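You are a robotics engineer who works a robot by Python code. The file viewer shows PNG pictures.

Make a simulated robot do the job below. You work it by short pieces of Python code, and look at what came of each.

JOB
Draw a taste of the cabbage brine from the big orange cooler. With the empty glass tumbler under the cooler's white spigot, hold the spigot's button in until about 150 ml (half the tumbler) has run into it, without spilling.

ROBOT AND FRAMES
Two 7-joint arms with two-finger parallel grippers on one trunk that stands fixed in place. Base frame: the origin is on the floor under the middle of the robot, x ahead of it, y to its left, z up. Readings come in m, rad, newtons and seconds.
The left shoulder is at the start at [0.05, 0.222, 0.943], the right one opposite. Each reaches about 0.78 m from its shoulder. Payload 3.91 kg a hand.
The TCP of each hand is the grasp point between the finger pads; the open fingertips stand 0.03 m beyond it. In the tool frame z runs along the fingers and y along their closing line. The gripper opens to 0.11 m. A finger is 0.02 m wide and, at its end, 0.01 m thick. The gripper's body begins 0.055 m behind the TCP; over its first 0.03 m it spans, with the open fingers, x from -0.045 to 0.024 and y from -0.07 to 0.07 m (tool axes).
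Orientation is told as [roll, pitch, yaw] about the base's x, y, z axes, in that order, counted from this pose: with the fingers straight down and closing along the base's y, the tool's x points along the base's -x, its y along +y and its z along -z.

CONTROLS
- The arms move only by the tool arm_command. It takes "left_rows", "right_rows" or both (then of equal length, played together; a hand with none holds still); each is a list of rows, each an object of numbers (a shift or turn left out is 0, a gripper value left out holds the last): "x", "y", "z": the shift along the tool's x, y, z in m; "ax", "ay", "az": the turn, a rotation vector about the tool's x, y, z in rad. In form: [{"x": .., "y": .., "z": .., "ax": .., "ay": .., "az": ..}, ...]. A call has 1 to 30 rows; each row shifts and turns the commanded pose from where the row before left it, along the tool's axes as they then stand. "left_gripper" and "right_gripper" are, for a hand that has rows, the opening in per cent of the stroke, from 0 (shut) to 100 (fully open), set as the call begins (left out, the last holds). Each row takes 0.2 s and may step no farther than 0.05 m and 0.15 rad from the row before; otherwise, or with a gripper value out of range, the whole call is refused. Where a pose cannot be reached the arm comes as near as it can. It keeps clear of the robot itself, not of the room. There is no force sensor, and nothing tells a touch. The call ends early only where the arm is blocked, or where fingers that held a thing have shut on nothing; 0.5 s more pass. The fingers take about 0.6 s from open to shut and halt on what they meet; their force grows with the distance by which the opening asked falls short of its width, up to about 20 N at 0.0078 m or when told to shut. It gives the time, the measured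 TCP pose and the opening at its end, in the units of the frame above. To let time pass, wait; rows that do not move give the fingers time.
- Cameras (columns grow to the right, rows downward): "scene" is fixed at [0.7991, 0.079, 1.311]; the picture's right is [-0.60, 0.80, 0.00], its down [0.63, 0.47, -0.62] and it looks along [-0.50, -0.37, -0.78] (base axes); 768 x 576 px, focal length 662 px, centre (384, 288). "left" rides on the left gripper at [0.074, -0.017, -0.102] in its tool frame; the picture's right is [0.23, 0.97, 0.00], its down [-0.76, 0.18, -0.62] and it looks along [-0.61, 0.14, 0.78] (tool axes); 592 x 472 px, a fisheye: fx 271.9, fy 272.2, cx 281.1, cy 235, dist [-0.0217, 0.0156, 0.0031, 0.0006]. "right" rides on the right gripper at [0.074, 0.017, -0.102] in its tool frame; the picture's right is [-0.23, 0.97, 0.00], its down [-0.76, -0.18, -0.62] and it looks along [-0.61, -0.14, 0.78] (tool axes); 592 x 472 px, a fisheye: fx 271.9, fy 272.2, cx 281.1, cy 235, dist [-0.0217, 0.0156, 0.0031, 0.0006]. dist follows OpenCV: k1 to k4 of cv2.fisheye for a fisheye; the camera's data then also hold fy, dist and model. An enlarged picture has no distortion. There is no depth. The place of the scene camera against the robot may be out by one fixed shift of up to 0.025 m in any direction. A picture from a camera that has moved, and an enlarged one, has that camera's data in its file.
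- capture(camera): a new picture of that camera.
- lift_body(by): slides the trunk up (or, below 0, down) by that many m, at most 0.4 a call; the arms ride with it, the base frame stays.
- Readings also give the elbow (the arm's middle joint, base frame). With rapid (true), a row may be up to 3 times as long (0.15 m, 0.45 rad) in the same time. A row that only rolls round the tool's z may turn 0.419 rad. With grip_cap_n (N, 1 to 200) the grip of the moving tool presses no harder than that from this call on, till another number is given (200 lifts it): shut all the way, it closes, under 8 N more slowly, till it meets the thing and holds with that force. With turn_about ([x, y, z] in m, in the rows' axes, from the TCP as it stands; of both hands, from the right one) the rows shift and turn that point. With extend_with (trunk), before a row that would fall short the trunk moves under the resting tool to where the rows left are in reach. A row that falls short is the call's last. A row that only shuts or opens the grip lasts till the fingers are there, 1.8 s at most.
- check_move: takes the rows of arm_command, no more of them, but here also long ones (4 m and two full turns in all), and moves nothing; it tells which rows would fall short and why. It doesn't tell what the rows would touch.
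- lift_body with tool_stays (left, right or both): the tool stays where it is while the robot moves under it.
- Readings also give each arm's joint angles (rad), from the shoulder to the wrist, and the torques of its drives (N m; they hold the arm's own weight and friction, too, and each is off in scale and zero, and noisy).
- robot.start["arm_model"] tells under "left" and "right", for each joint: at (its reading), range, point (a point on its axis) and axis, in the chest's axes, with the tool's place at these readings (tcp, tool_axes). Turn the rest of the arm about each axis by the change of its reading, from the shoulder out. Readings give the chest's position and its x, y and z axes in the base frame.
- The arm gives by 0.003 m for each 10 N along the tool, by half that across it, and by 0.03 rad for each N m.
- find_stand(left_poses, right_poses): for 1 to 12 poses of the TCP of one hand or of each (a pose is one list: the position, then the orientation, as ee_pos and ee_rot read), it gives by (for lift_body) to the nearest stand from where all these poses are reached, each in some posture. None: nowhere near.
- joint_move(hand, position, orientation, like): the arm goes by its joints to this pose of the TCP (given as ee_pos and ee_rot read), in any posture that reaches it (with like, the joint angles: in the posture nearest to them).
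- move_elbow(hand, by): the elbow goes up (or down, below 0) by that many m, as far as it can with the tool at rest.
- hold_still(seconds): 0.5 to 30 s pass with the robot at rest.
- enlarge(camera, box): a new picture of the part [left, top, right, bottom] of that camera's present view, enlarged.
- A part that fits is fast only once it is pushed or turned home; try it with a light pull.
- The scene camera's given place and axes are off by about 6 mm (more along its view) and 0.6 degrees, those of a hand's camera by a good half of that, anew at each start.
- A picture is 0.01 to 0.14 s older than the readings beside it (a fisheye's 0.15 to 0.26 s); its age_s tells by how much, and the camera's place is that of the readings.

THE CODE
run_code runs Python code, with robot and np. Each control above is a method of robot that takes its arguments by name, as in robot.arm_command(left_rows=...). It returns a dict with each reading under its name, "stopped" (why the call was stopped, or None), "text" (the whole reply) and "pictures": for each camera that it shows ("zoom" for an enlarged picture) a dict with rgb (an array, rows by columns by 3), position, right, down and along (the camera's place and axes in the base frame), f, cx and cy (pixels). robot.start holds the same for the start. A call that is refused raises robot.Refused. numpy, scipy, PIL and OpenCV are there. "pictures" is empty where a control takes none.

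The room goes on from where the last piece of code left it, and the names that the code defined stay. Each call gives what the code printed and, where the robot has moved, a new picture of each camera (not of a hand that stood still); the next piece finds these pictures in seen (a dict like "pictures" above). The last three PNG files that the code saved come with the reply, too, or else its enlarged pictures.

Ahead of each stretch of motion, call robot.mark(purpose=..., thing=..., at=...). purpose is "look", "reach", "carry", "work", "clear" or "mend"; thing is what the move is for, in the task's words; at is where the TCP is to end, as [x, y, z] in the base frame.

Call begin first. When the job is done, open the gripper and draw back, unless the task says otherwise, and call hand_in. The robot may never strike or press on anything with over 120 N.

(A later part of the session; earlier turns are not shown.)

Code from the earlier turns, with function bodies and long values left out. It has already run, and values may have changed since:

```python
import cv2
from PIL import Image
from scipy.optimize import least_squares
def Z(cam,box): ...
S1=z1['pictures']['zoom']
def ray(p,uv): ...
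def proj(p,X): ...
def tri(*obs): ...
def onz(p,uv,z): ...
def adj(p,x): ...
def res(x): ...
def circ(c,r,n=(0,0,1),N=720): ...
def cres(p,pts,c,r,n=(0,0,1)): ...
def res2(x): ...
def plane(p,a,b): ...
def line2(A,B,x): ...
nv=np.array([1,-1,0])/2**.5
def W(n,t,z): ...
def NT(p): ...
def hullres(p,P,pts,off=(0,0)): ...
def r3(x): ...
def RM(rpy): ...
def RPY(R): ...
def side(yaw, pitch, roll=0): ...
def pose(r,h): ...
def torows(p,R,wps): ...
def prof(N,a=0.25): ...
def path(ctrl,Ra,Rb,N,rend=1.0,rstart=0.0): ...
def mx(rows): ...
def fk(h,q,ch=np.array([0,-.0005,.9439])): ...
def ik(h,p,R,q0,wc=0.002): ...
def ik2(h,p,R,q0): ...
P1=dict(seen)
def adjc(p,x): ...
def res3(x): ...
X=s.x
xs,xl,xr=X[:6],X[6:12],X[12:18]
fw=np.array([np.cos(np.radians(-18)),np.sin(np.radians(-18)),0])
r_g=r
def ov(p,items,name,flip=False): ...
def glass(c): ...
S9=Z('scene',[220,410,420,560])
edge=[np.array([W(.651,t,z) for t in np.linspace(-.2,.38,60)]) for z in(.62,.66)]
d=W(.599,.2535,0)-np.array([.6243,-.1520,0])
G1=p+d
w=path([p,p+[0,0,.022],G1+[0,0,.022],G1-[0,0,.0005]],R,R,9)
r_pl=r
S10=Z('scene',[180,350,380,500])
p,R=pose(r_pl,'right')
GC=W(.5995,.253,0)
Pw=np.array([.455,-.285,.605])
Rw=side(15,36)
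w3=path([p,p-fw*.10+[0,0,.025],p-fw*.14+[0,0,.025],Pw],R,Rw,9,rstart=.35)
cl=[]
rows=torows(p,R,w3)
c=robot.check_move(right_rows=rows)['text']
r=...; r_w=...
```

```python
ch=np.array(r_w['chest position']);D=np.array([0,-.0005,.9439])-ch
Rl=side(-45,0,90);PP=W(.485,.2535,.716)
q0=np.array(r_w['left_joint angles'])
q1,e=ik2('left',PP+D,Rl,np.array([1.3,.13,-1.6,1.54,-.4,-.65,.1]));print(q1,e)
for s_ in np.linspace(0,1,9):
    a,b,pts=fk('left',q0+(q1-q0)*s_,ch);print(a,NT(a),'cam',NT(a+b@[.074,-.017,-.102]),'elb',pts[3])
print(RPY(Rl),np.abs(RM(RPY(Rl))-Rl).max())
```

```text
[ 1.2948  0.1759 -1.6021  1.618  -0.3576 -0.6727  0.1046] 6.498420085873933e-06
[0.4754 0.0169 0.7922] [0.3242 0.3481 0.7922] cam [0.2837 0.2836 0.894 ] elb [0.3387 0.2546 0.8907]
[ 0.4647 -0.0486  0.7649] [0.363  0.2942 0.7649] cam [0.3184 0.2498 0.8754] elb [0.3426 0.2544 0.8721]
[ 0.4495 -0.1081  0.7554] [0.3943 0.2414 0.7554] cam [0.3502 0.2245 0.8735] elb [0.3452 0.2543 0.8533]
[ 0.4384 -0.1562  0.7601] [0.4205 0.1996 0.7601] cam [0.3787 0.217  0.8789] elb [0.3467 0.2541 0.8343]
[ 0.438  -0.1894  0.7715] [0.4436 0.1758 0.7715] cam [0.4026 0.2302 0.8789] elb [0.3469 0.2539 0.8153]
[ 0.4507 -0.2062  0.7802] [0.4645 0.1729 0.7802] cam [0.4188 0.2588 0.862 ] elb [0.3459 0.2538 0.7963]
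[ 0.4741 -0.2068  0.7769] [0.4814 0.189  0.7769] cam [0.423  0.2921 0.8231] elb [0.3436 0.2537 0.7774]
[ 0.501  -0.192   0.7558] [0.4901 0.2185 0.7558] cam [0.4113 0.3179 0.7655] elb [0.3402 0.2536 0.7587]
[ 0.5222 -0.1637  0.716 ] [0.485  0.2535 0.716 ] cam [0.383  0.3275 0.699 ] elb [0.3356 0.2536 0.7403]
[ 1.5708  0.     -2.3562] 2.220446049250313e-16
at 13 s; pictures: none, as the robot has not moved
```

```python
PP=W(.50,.2535,.716)
robot.mark(purpose='reach',thing="spigot's button",at=[float(v) for v in W(.555,.2535,.716)])
r=robot.joint_move(hand='left',position=[float(v) for v in PP],orientation=[float(v) for v in RPY(Rl)],like=[float(v) for v in q1]);print(r['text']);r_l=r
print(NT(r['left_ee_pos']))
```

```text
time_s: 16.8
left_ee_pos: [0.5337, -0.1738, 0.7158]
left_ee_rot: [1.572, 0.002, -2.355]
left_grip_width: 0.1098
left_joint angles: [1.36, 0.124, -1.676, 1.534, -0.386, -0.663, 0.222]
left_joint torques: [14.73, -2.0, 6.52, 1.73, -0.72, -0.29, -0.15]
left_elbow: [0.3422, 0.2385, 0.7584]
right_ee_pos: [0.4552, -0.2841, 0.6043]
right_ee_rot: [0.001, -0.943, 0.262]
right_grip_width: 0.11
right_joint angles: [1.564, 1.421, -1.993, 2.217, -2.773, 0.585, -1.93]
right_joint torques: [7.27, -0.2, 5.63, 1.24, -0.44, -0.18, 0.01]
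right_elbow: [0.1135, -0.5172, 0.8183]
trunk travel left (down, up): [-0.065, 0.417]
chest position: [-0.0009, -0.0009, 0.8236]
chest axes: [[1.0, 0.0, 0.0], [0.0, 1.0, 0.0], [0.0, 0.0, 1.0]]
[0.5003 0.2545 0.7158]
at 17 s; pictures: scene, left
```

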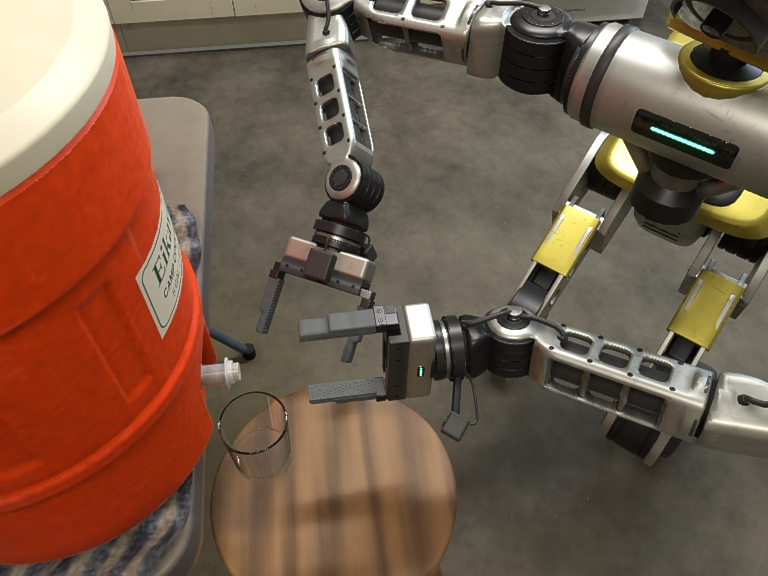

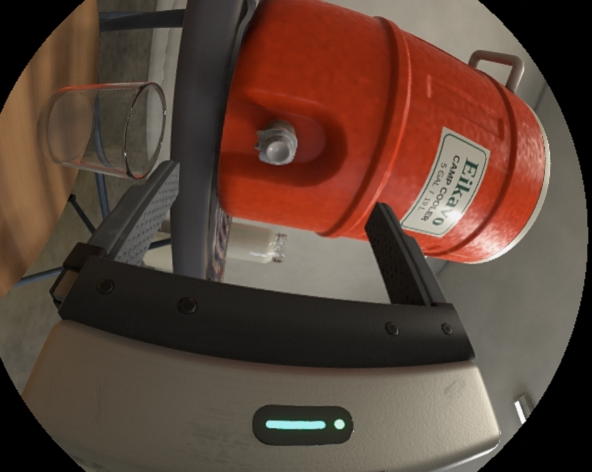

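```python
P2=dict(seen)
L7=Z('left',[240,105,316,181]);S11=Z('scene',[190,300,350,420]);R7=Z('right',[230,120,360,250])
print(proj(adjc(L7,xl),X[27:30]),proj(L7,X[27:30]))
```

```text
[320.319  361.5574] [331.1561 377.1392]
at 17 s; pictures: 057_zoom.png, 058_zoom.png, 059_zoom.png
```

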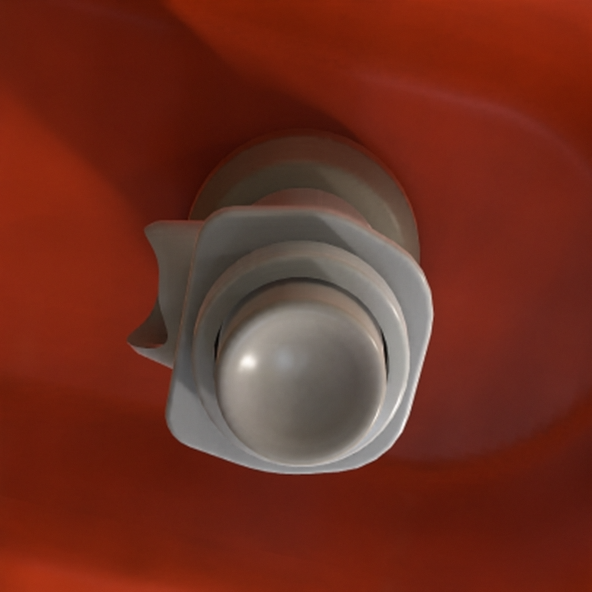

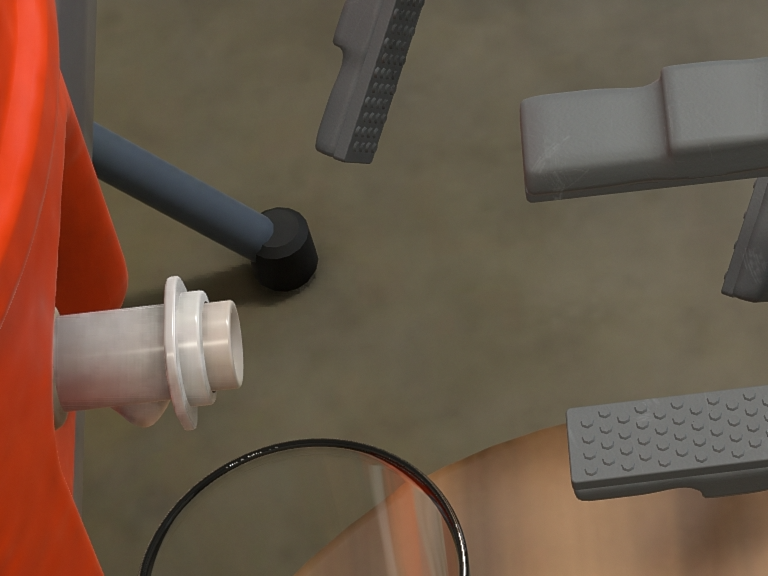

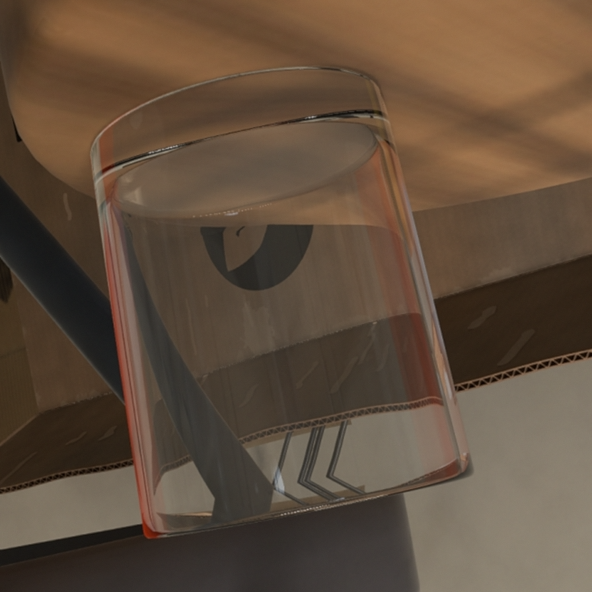

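```python
p,R=pose(r_l,'left')
for uv,o in(((567,408),[-.01,-.055,.03]),((573,485),[.01,-.055,.03]),((528,202),[.01,.055,.03])):
    Xp=p+R@o;print(NT(onz(adj(S11,xs),uv,Xp[2]))-NT(Xp))
for xx in(xl,np.zeros(6)):
    b,e=tri((adj(S1,xs),(444,268)),(adjc(L7,xx),(302,383)));print(NT(b),e)
PP2=W(.552,.2530,.7150)
r=robot.arm_command(left_rows=torows(p,R,path([p,PP2],R,Rl,5)),left_gripper=0,grip_cap_n=200);print(r['text']);r_l2=r;print(NT(r['left_ee_pos']))
L8=Z('left',[235,140,325,230]);S12=Z('scene',[195,335,295,410])
```

```text
[0.0005 0.0009 0.    ]
[0.0006 0.0012 0.    ]
[ 0.0003 -0.0011  0.    ]
[0.5973 0.252  0.7153] [0.0009209080476192134, 0.0009209080476193091]
[0.5977 0.2524 0.7142] [2.2217115691888396e-05, 2.2217115691954434e-05]
time_s: 18.3
left_ee_pos: [0.568, -0.2119, 0.7154]
left_ee_rot: [1.572, 0.0, -2.353]
left_grip_width: 0.0
left_joint angles: [1.36, -0.037, -1.662, 1.244, -0.424, -0.538, 0.286]
left_joint torques: [16.3, -2.35, 6.12, 1.24, -0.38, -0.28, -0.13]
left_elbow: [0.3412, 0.1913, 0.7601]
right_ee_pos: [0.4552, -0.2841, 0.6046]
right_ee_rot: [0.002, -0.947, 0.262]
right_grip_width: 0.11
right_joint angles: [1.566, 1.421, -1.991, 2.217, -2.772, 0.585, -1.93]
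right_joint torques: [6.57, -0.16, 5.71, 1.17, -0.44, -0.23, 0.04]
right_elbow: [0.1135, -0.5172, 0.8183]
left joints allow a turn about the tool's z of: [4.363, -2.967]
trunk travel left (down, up): [-0.065, 0.417]
chest position: [-0.0009, -0.0009, 0.8235]
chest axes: [[1.0, 0.0, 0.0], [0.0, 1.0, 0.0], [0.0, 0.0, 1.0]]
[0.5515 0.2518 0.7154]
at 18 s; pictures: scene, left, 061_zoom.png, 062_zoom.png
```

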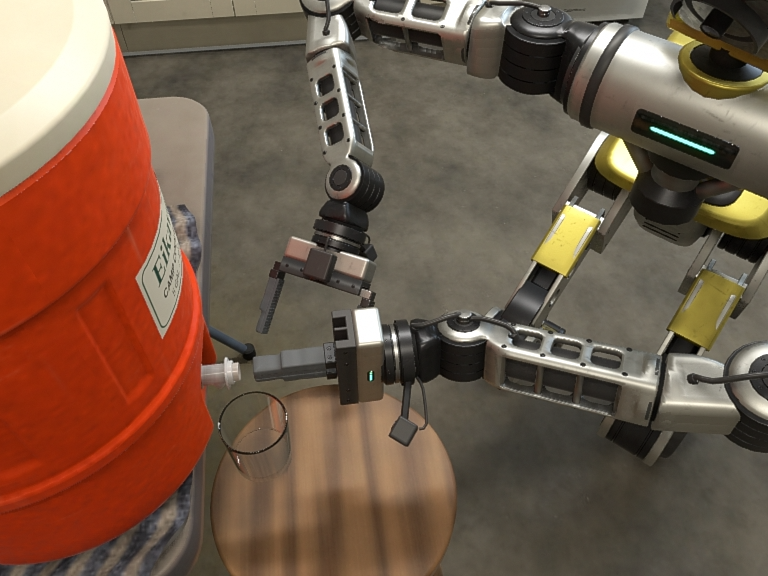

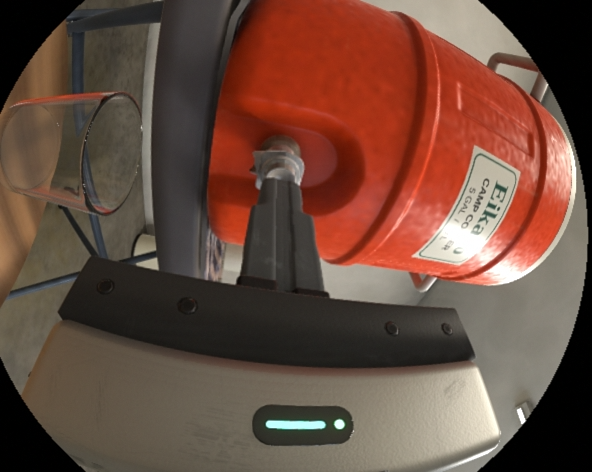

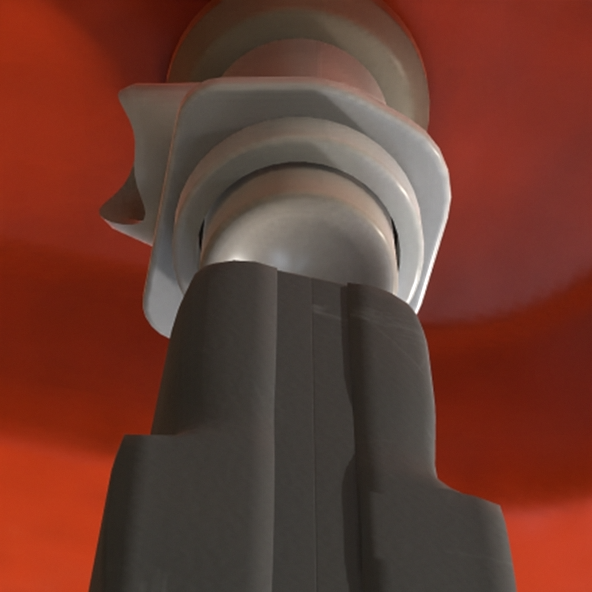

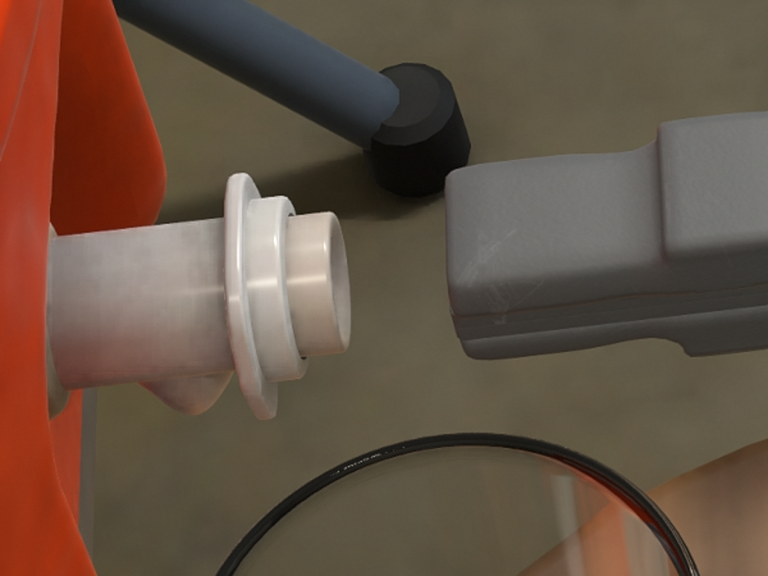

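```python
tip,e=tri((adj(S12,xs),(459,328)),(L8,(313,276)));print('tip',NT(tip)-[0,.01,0],e)
b,e=tri((adj(S12,xs),(340,281)),(L8,(299,281)));print('btn',NT(b),e)
# glass model in the right camera's view
R7=Z('right',[230,120,360,250])
rim7=[(146,538),(250,522),(350,502),(472,472)];bot7=[(92,148),(120,116),(180,90),(250,73),(310,66),(365,73),(381,90)]
in7=[(116,190),(150,160),(240,132),(330,121),(378,138),(340,177),(240,212),(160,216)]
def r7(x):
    gx,gy,zr,zb_,zi,ri,rb=x;c=adjc(R7,xr)
    P=np.r_[circ([gx,gy,zr-.0015],.0402,N=90),circ([gx,gy,zb_],rb,N=90)]
    return np.r_[hullres(c,P,[(95,190),(120,375),(143,525),(393,130),(435,305),(471,458)]),hullres(c,circ([gx,gy,zr],.039,N=90),rim7[1:3]),cres(c,bot7,[gx,gy,zb_],rb),cres(c,in7,[gx,gy,zi],ri)]
s=least_squares(r7,[.603,-.245,.608,.515,.526,.032,.035],x_scale=.01);GM=s.x;print(GM,NT(GM[:3]),s.fun.round(1))
ov(adjc(R7,xr),[circ([GM[0],GM[1],z],r_) for z,r_ in((GM[2],.039),(GM[4],GM[5]),(GM[4]+.041,.0352))],'a.png',True)
```

```text
tip [0.5821 0.2506 0.7133] [0.000375232775073609, 0.000375232775073584]
btn [0.5978 0.2519 0.7142] [0.0001241252934463348, 0.00012412529344612894]
[ 0.5998 -0.245   0.6121  0.5202  0.5311  0.0325  0.0354] [0.5973 0.2509 0.6121] [-0.5 -1.7  0.1 -0.8 -0.1  1.1 -0.5  0.5 -1.3  0.5 -0.5 -0.9  0.5  1.1
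 -1.4 -2.6  1.5  0.3  2.  -0.  -0.6  3.2  0. ]
at 18 s; pictures: a.png
```

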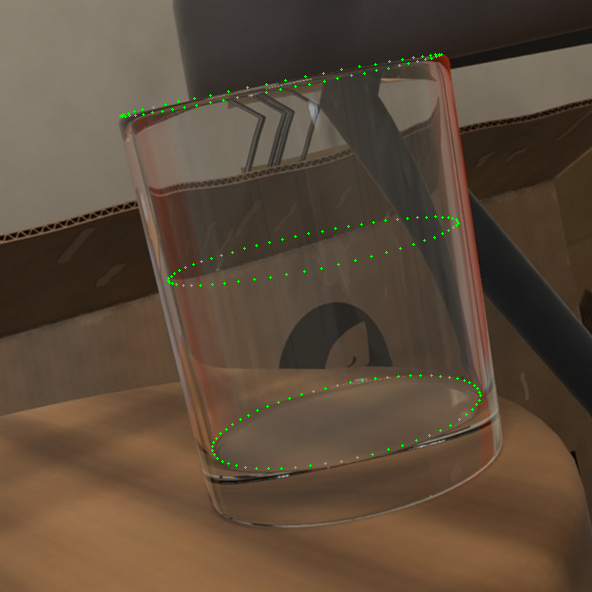

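```python
import time
from scipy.ndimage import map_coordinates,gaussian_filter
BOX=[230,120,360,250]
rr=robot.enlarge(camera='right',box=BOX);print([k for k in rr],rr.get('time_s'));B=rr['pictures']['zoom'];cB=adjc(B,xr)
rin=lambda h:.0333+.052*h
vol=lambda h:np.pi*h*(rin(0)**2+rin(0)*rin(h)+rin(h)**2)/3*1e6
a0=np.arctan2(GM[1]-cB['position'][1],GM[0]-cB['position'][0])
HS=np.arange(-.008,.070,.0005);ANG=a0+np.radians(np.r_[np.arange(-56,-14,3),np.arange(15,57,3)])
UV=proj(cB,np.array([[[GM[0]+rin(h)*np.cos(a),GM[1]+rin(h)*np.sin(a),GM[4]+h] for a in ANG] for h in HS]))
mask=np.ones(B['rgb'].shape[:2],np.uint8)
cv2.fillConvexPoly(mask,cv2.convexHull(proj(cB,np.r_[circ([GM[0],GM[1],.66],.048),circ([GM[0],GM[1],.51],.045)]).astype(np.int32)),0);mask=mask[::8,::8]>0
def samp(im):
    im=cv2.GaussianBlur(im.astype(np.float32),(0,0),1.2)
    return cv2.remap(im,UV[...,0].astype(np.float32),UV[...,1].astype(np.float32),cv2.INTER_LINEAR),im[::8,::8][mask]
B_s,B_m=samp(B['rgb'])
def level(im):
    s_,m=samp(im);g=np.median((m+1)/(B_m+1),axis=0)
    d=np.median(np.abs(s_/g-B_s).max(-1),axis=1)
    sc=np.r_[0,np.cumsum(np.clip((d-7)/3,-1,1))];i=int(sc.argmax())
    return (HS[min(i,len(HS)-1)] if sc[i]>6 else None),d
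t0=time.time();im=Z('right',BOX)['rgb'];t1=time.time();h,d=level(im);print(h,d.max(),t1-t0,time.time()-t1,vol(.041),vol(.081))
rr=robot.capture(camera='right');print([k for k in rr],rr.get('time_s'),rr['text'])
```

```text
['stopped', 'text', '4.16 times; it has an f, cx and cy of its own', 'pictures'] None
None 1.0662231 0.33608531951904297 0.011883735656738281 152.17067548665182 319.374695856295
['stopped', 'text', 'taken', 'pictures'] None taken
at 18 s; pictures: 065_zoom.png, 066_zoom.png
```

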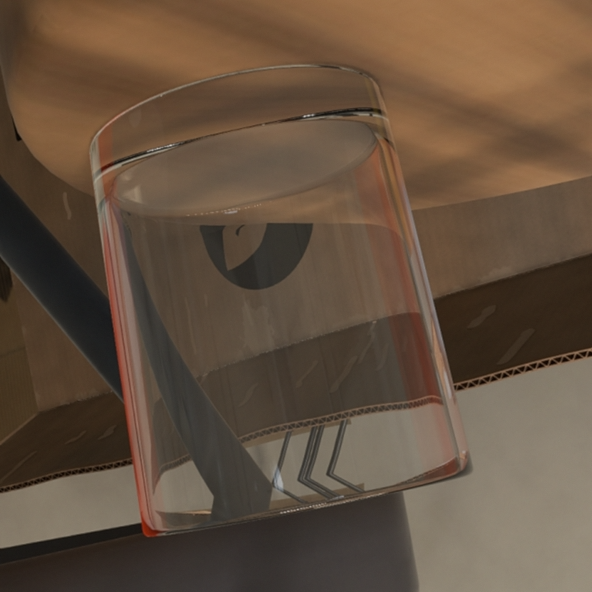

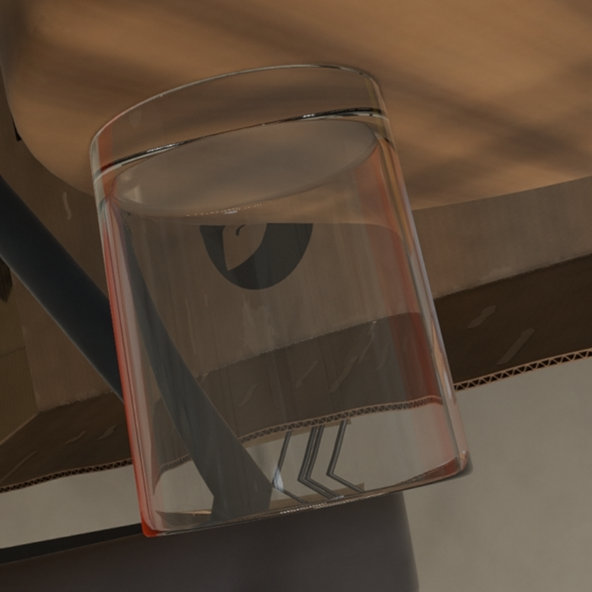

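```python
p,R=pose(r_l2,'left');n0=NT(p)[0]
robot.mark(purpose='work',thing="spigot's button",at=[float(v) for v in p+nv*.025])
log=[];pics=[];adv=.025;wait_rows=0
try:
    r=robot.arm_command(left_rows=[dict(x=.0008,y=.0006,z=.008),dict(x=.0005,y=.0004,z=.007),dict(z=.005),dict(z=.005)])
    tp=tq=r['time_s'];T=.8;val=[];deeper=0
    while True:
        t=r['time_s'];dep=NT(r['left_ee_pos'])[0]-n0-.0157
        z=Z('right',BOX);h,d=level(z['rgb']);pics.append(z);log.append((t,round(dep,4),h,z['age_s'],r['stopped']))
        if h is not None and h>.001:val.append((t-z['age_s'],vol(h)))
        elif val: why='lost';break
        if r['stopped'] or t-tp>20:why='stop/time';break
        if len(val)>=2:
            v=np.array(val[-4:]);rate=np.polyfit(v[:,0],v[:,1],1)[0];trip=max(0,(T-.5)/2.5)
            if rate<3 or val[-1][1]<=val[-2][1]:why='no rise';break
            rem=(152-val[-1][1])/rate-(z['age_s']+1.5*trip+.48)
            if rem<T+.05:wait_rows=int(max(0,round(rem/.2)));why=f'target rate {rate:.1f} rem {rem:.2f}';break
        elif len(val)==1 and val[0][1]>80:why='fast';break
        elif not val and t-tq>1.2:
            if dep<.003 and deeper<2:
                r=robot.arm_command(left_rows=[dict(z=.003)]);adv+=.003;deeper+=1;tq=r['time_s'];continue
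            why='no level';break
        r=robot.hold_still(seconds=.5);T=r['time_s']-t
finally:
    r=robot.arm_command(left_rows=[{}]*wait_rows+[dict(z=-(adv-.014)),dict(z=-.004)])
r_rel=r;print(why,r['time_s'],NT(r['left_ee_pos']))
for l in log:print(l)
zf=Z('right',BOX);h,d=level(zf['rgb']);print('final',h,None if h is None else vol(h))
sel=[pics[i] for i in np.unique(np.linspace(0,len(pics)-1,5).round().astype(int))]+[zf]
Image.fromarray(np.hstack([cv2.resize(z['rgb'][::-1,::-1],(300,300),interpolation=cv2.INTER_AREA) for z in sel])).save('a.png')
Image.fromarray(zf['rgb'][::-1,::-1]).save('b.png')
```

```text
target rate 48.1 rem 0.06 22.1 [0.561  0.2526 0.7162]
(19.4, np.float64(0.0047), np.float64(0.008500000000000014), 0.221, None)
(20.2, np.float64(0.0047), np.float64(0.01550000000000002), 0.23, None)
(21.0, np.float64(0.0047), np.float64(0.029000000000000033), 0.248, None)
final 0.033000000000000036 120.98736259094292
at 22 s; pictures: scene, left, a.png, b.png
```

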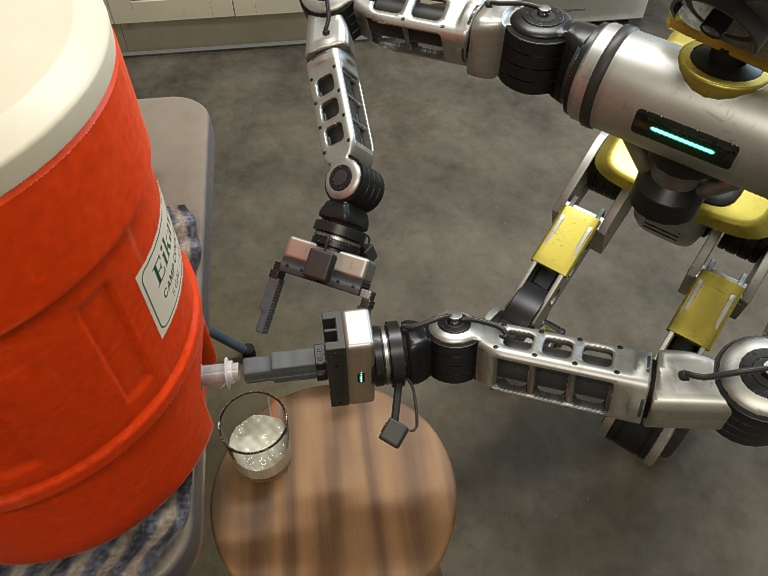

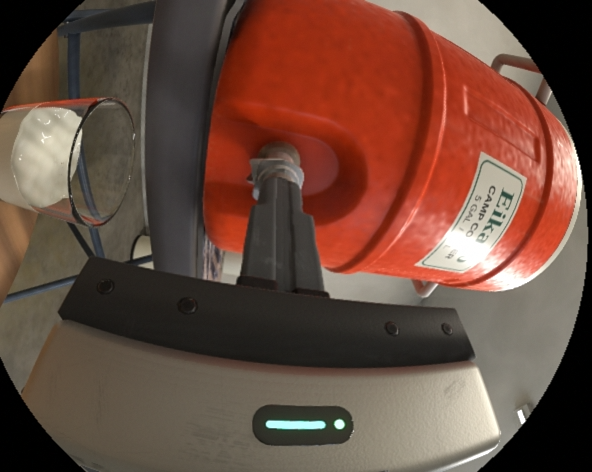

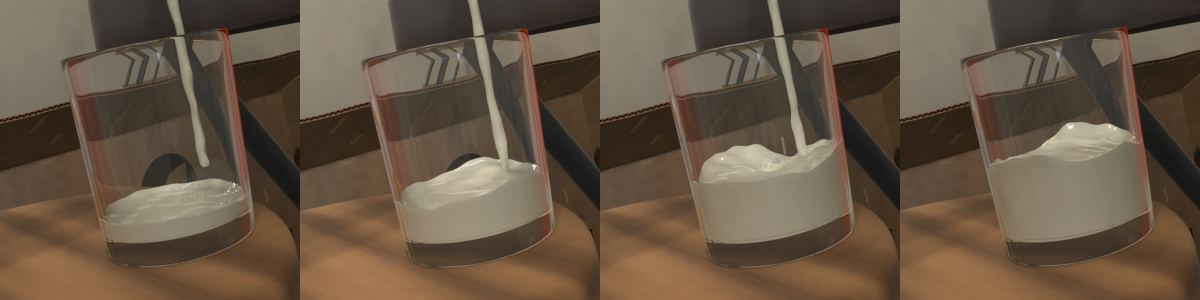

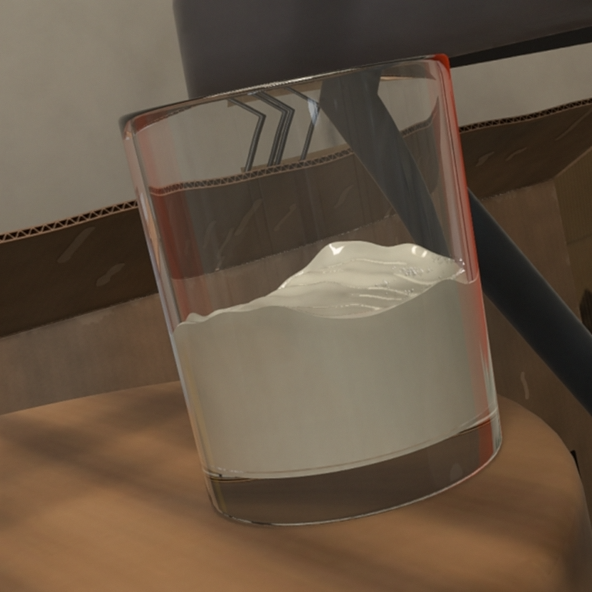

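```python
r=robot.hold_still(seconds=1.5);print(r['time_s']);r_rel=r
zf=Z('right',BOX);h,d=level(zf['rgb']);print('final',h,vol(h))
ov(adjc(zf,xr),[circ([GM[0],GM[1],z],r_) for z,r_ in((GM[2],.039),(GM[4],.0355),(GM[4]+h,rin(h)+.002))],'a.png',True)
S13=Z('scene',[180,350,380,500]);Image.fromarray(S13['rgb']).save('b.png')
```

```text
23.6
final 0.033000000000000036 120.98736259094292
at 24 s; pictures: scene, a.png, b.png
```

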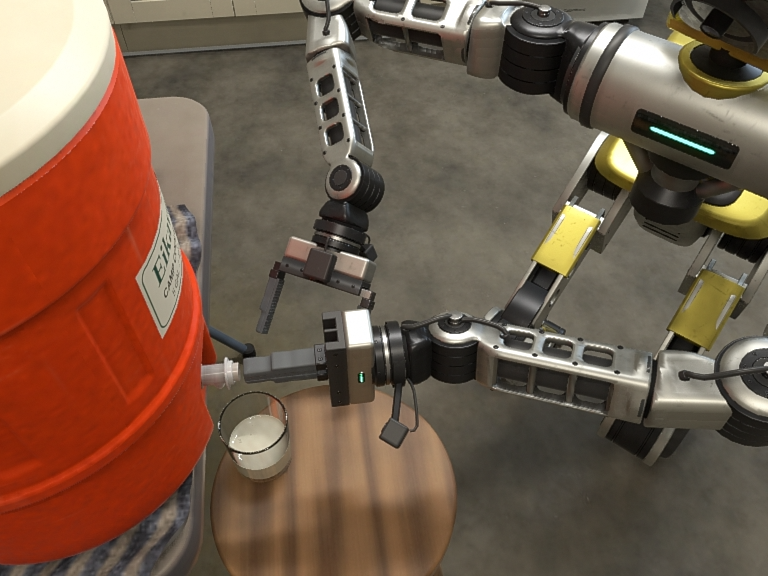

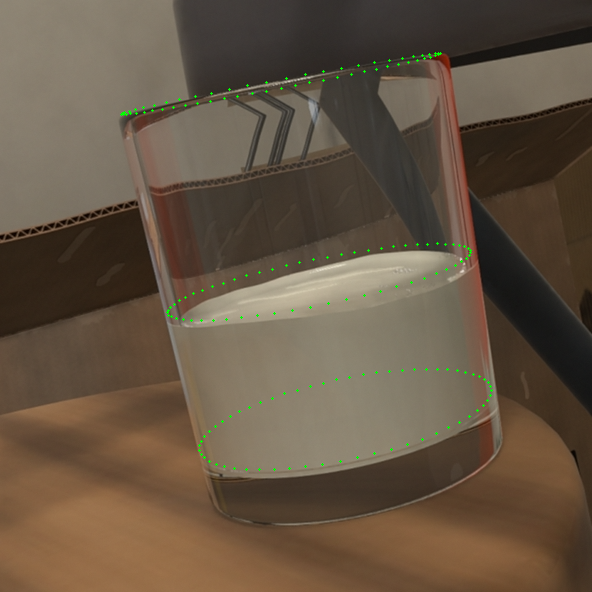

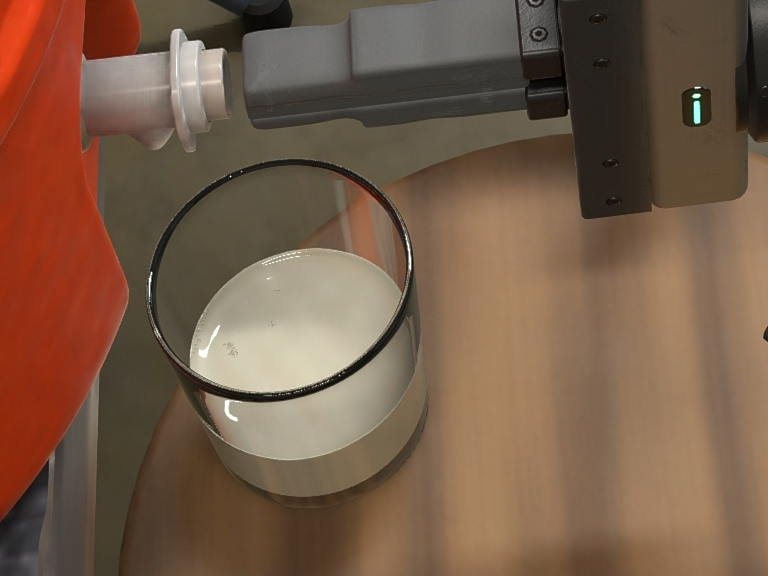

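```python
p,R=pose(r_rel,'left')
robot.mark(purpose='work',thing="spigot's button",at=[float(v) for v in p+nv*.015])
r=robot.arm_command(left_rows=[dict(z=.005)]*3+[{},{},dict(z=-.011),dict(z=-.004)]);print(r['time_s'],r['stopped'],NT(r['left_ee_pos']))
if NT(r['left_ee_pos'])[0]>.565:
    r=robot.arm_command(left_rows=[dict(z=-.015)]);print('backed off',NT(r['left_ee_pos']))
r=robot.hold_still(seconds=2.0);r_rel=r
zf=Z('right',BOX);h,d=level(zf['rgb']);print('final',h,vol(h))
ov(adjc(zf,xr),[circ([GM[0],GM[1],z],r_) for z,r_ in((GM[2],.039),(GM[4],.0355),(GM[4]+.0405,rin(.0405)+.002))],'a.png',True)
S13=Z('scene',[180,350,380,500]);Image.fromarray(S13['rgb']).save('b.png')
```

```text
25.4 None [0.5609 0.2524 0.7166]
final 0.04050000000000004 150.2001026710012
at 27 s; pictures: scene, a.png, b.png
```

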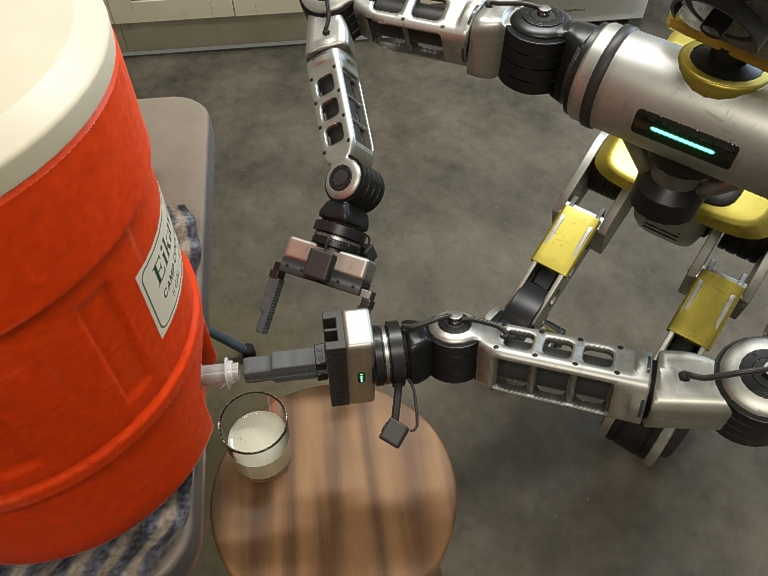

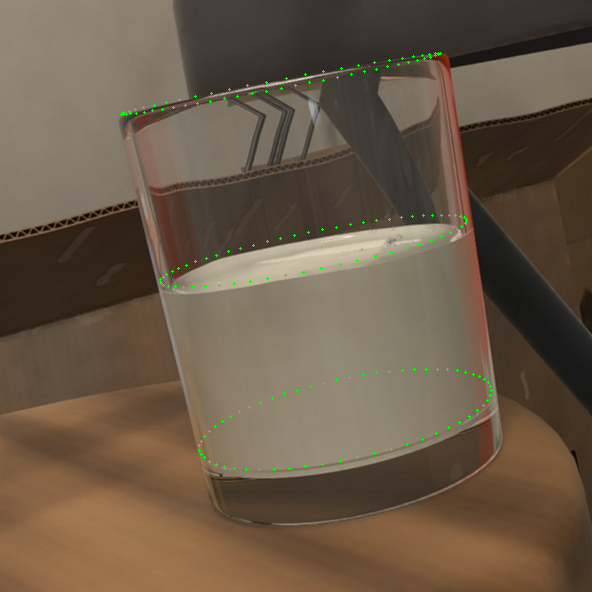

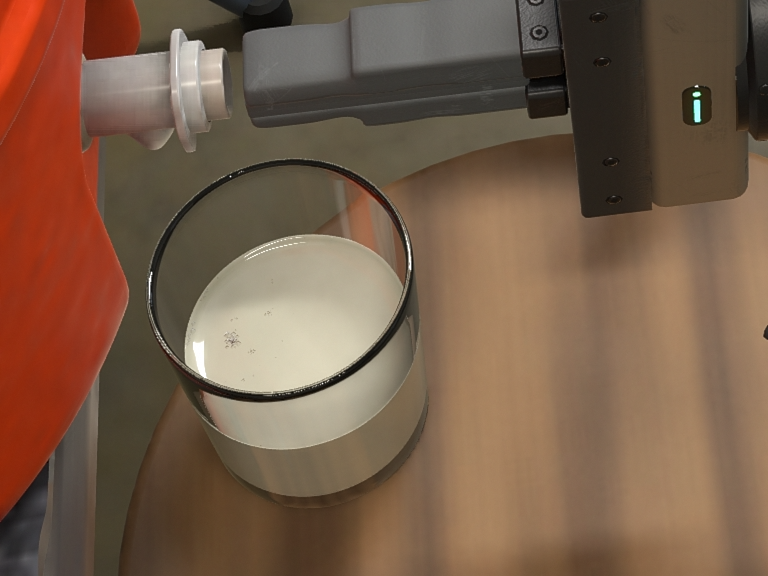

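```python
p,R=pose(r_rel,'left');Pe=p-nv*.12+[0,0,.015]
rows=torows(p,R,path([p,Pe],R,R,6));c=robot.check_move(left_rows=rows)['text'];print(c)
robot.mark(purpose='clear',thing="spigot's button",at=[float(v) for v in Pe])
r=robot.arm_command(left_rows=rows,left_gripper=100);print(r['time_s'],r['stopped'],r['left_ee_pos'],r['left_grip_width'])
zf=Z('right',BOX);h,d=level(zf['rgb']);print('final',h,vol(h))
S14=Z('scene',[130,340,290,576]);L9=Z('left',[20,40,320,220])
```

```text
every row is in reach
29.0 None [0.4902, -0.1331, 0.7322] 0.1097
final 0.03900000000000004 144.30572780098325
at 29 s; pictures: scene, left, 088_zoom.png, 089_zoom.png, 090_zoom.png
```

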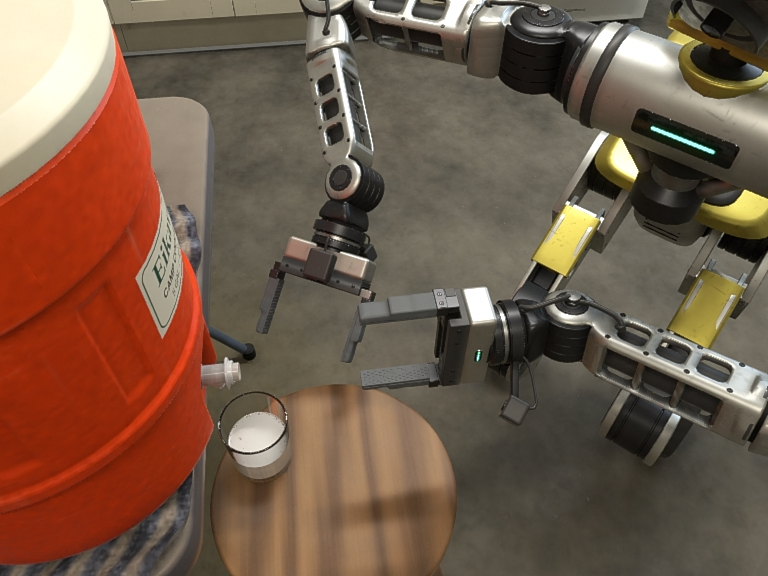

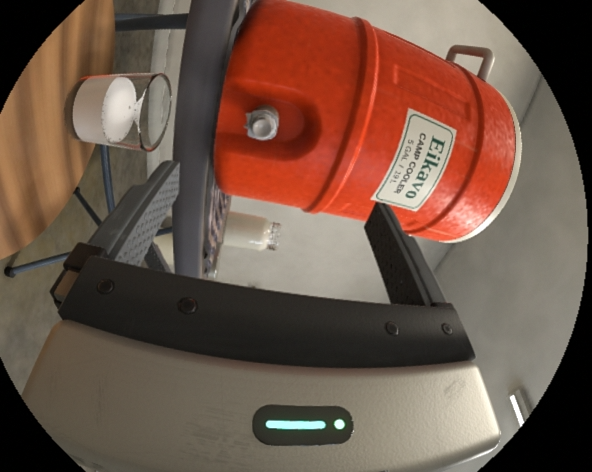

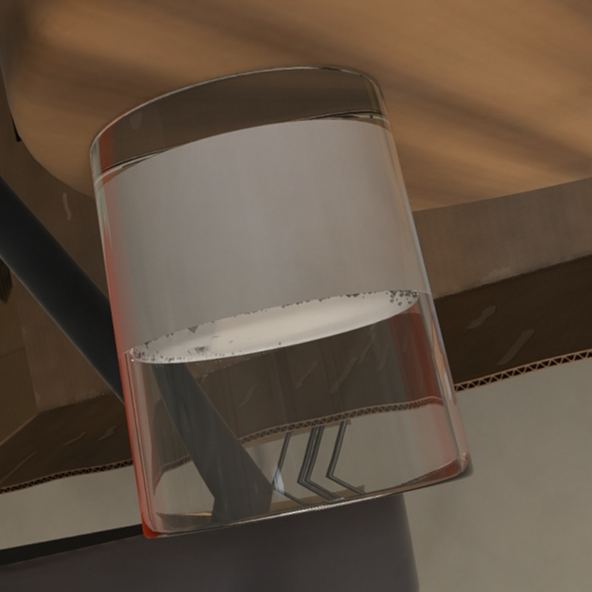

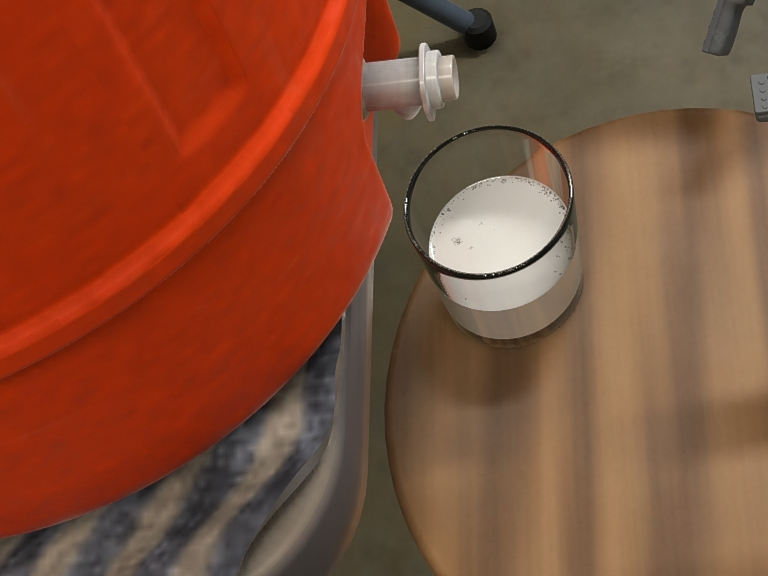

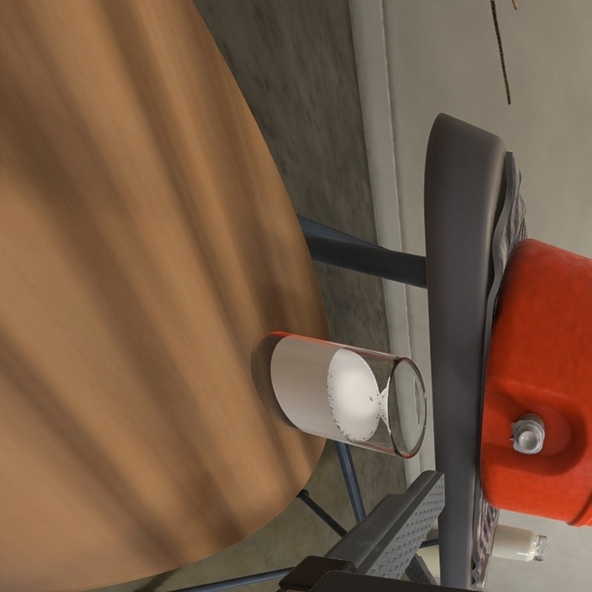

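```python
c=adjc(zf,xr)
def fitz(pts,z0,r0):
    s=least_squares(lambda x:cres(c,pts,[GM[0],GM[1],x[0]],r0),[z0],x_scale=.01);return s.x[0],s.fun.round(1)
zl=fitz([(180,329),(275,307),(370,292),(190,360),(285,346),(370,324)],.57,.0355)
z0=fitz([(160,153),(240,130),(330,120)],.53,.0335)
print(zl,z0,zl[0]-z0[0],GM[2]-z0[0],vol(zl[0]-z0[0]),vol(GM[2]-z0[0]))
```

```text
(np.float64(0.5683246122149627), array([ 1.7, -0.4,  0.2, -0.1,  1. ,  0.9])) (np.float64(0.529906118199256), array([ 1. , -0.6, -0.4])) 0.03841849401570663 0.08216493327452734 142.02764038185856 324.5328283981482
at 29 s; pictures: none, as the robot has not moved
```

Request:
hand_in()

```text
Handed in.
```

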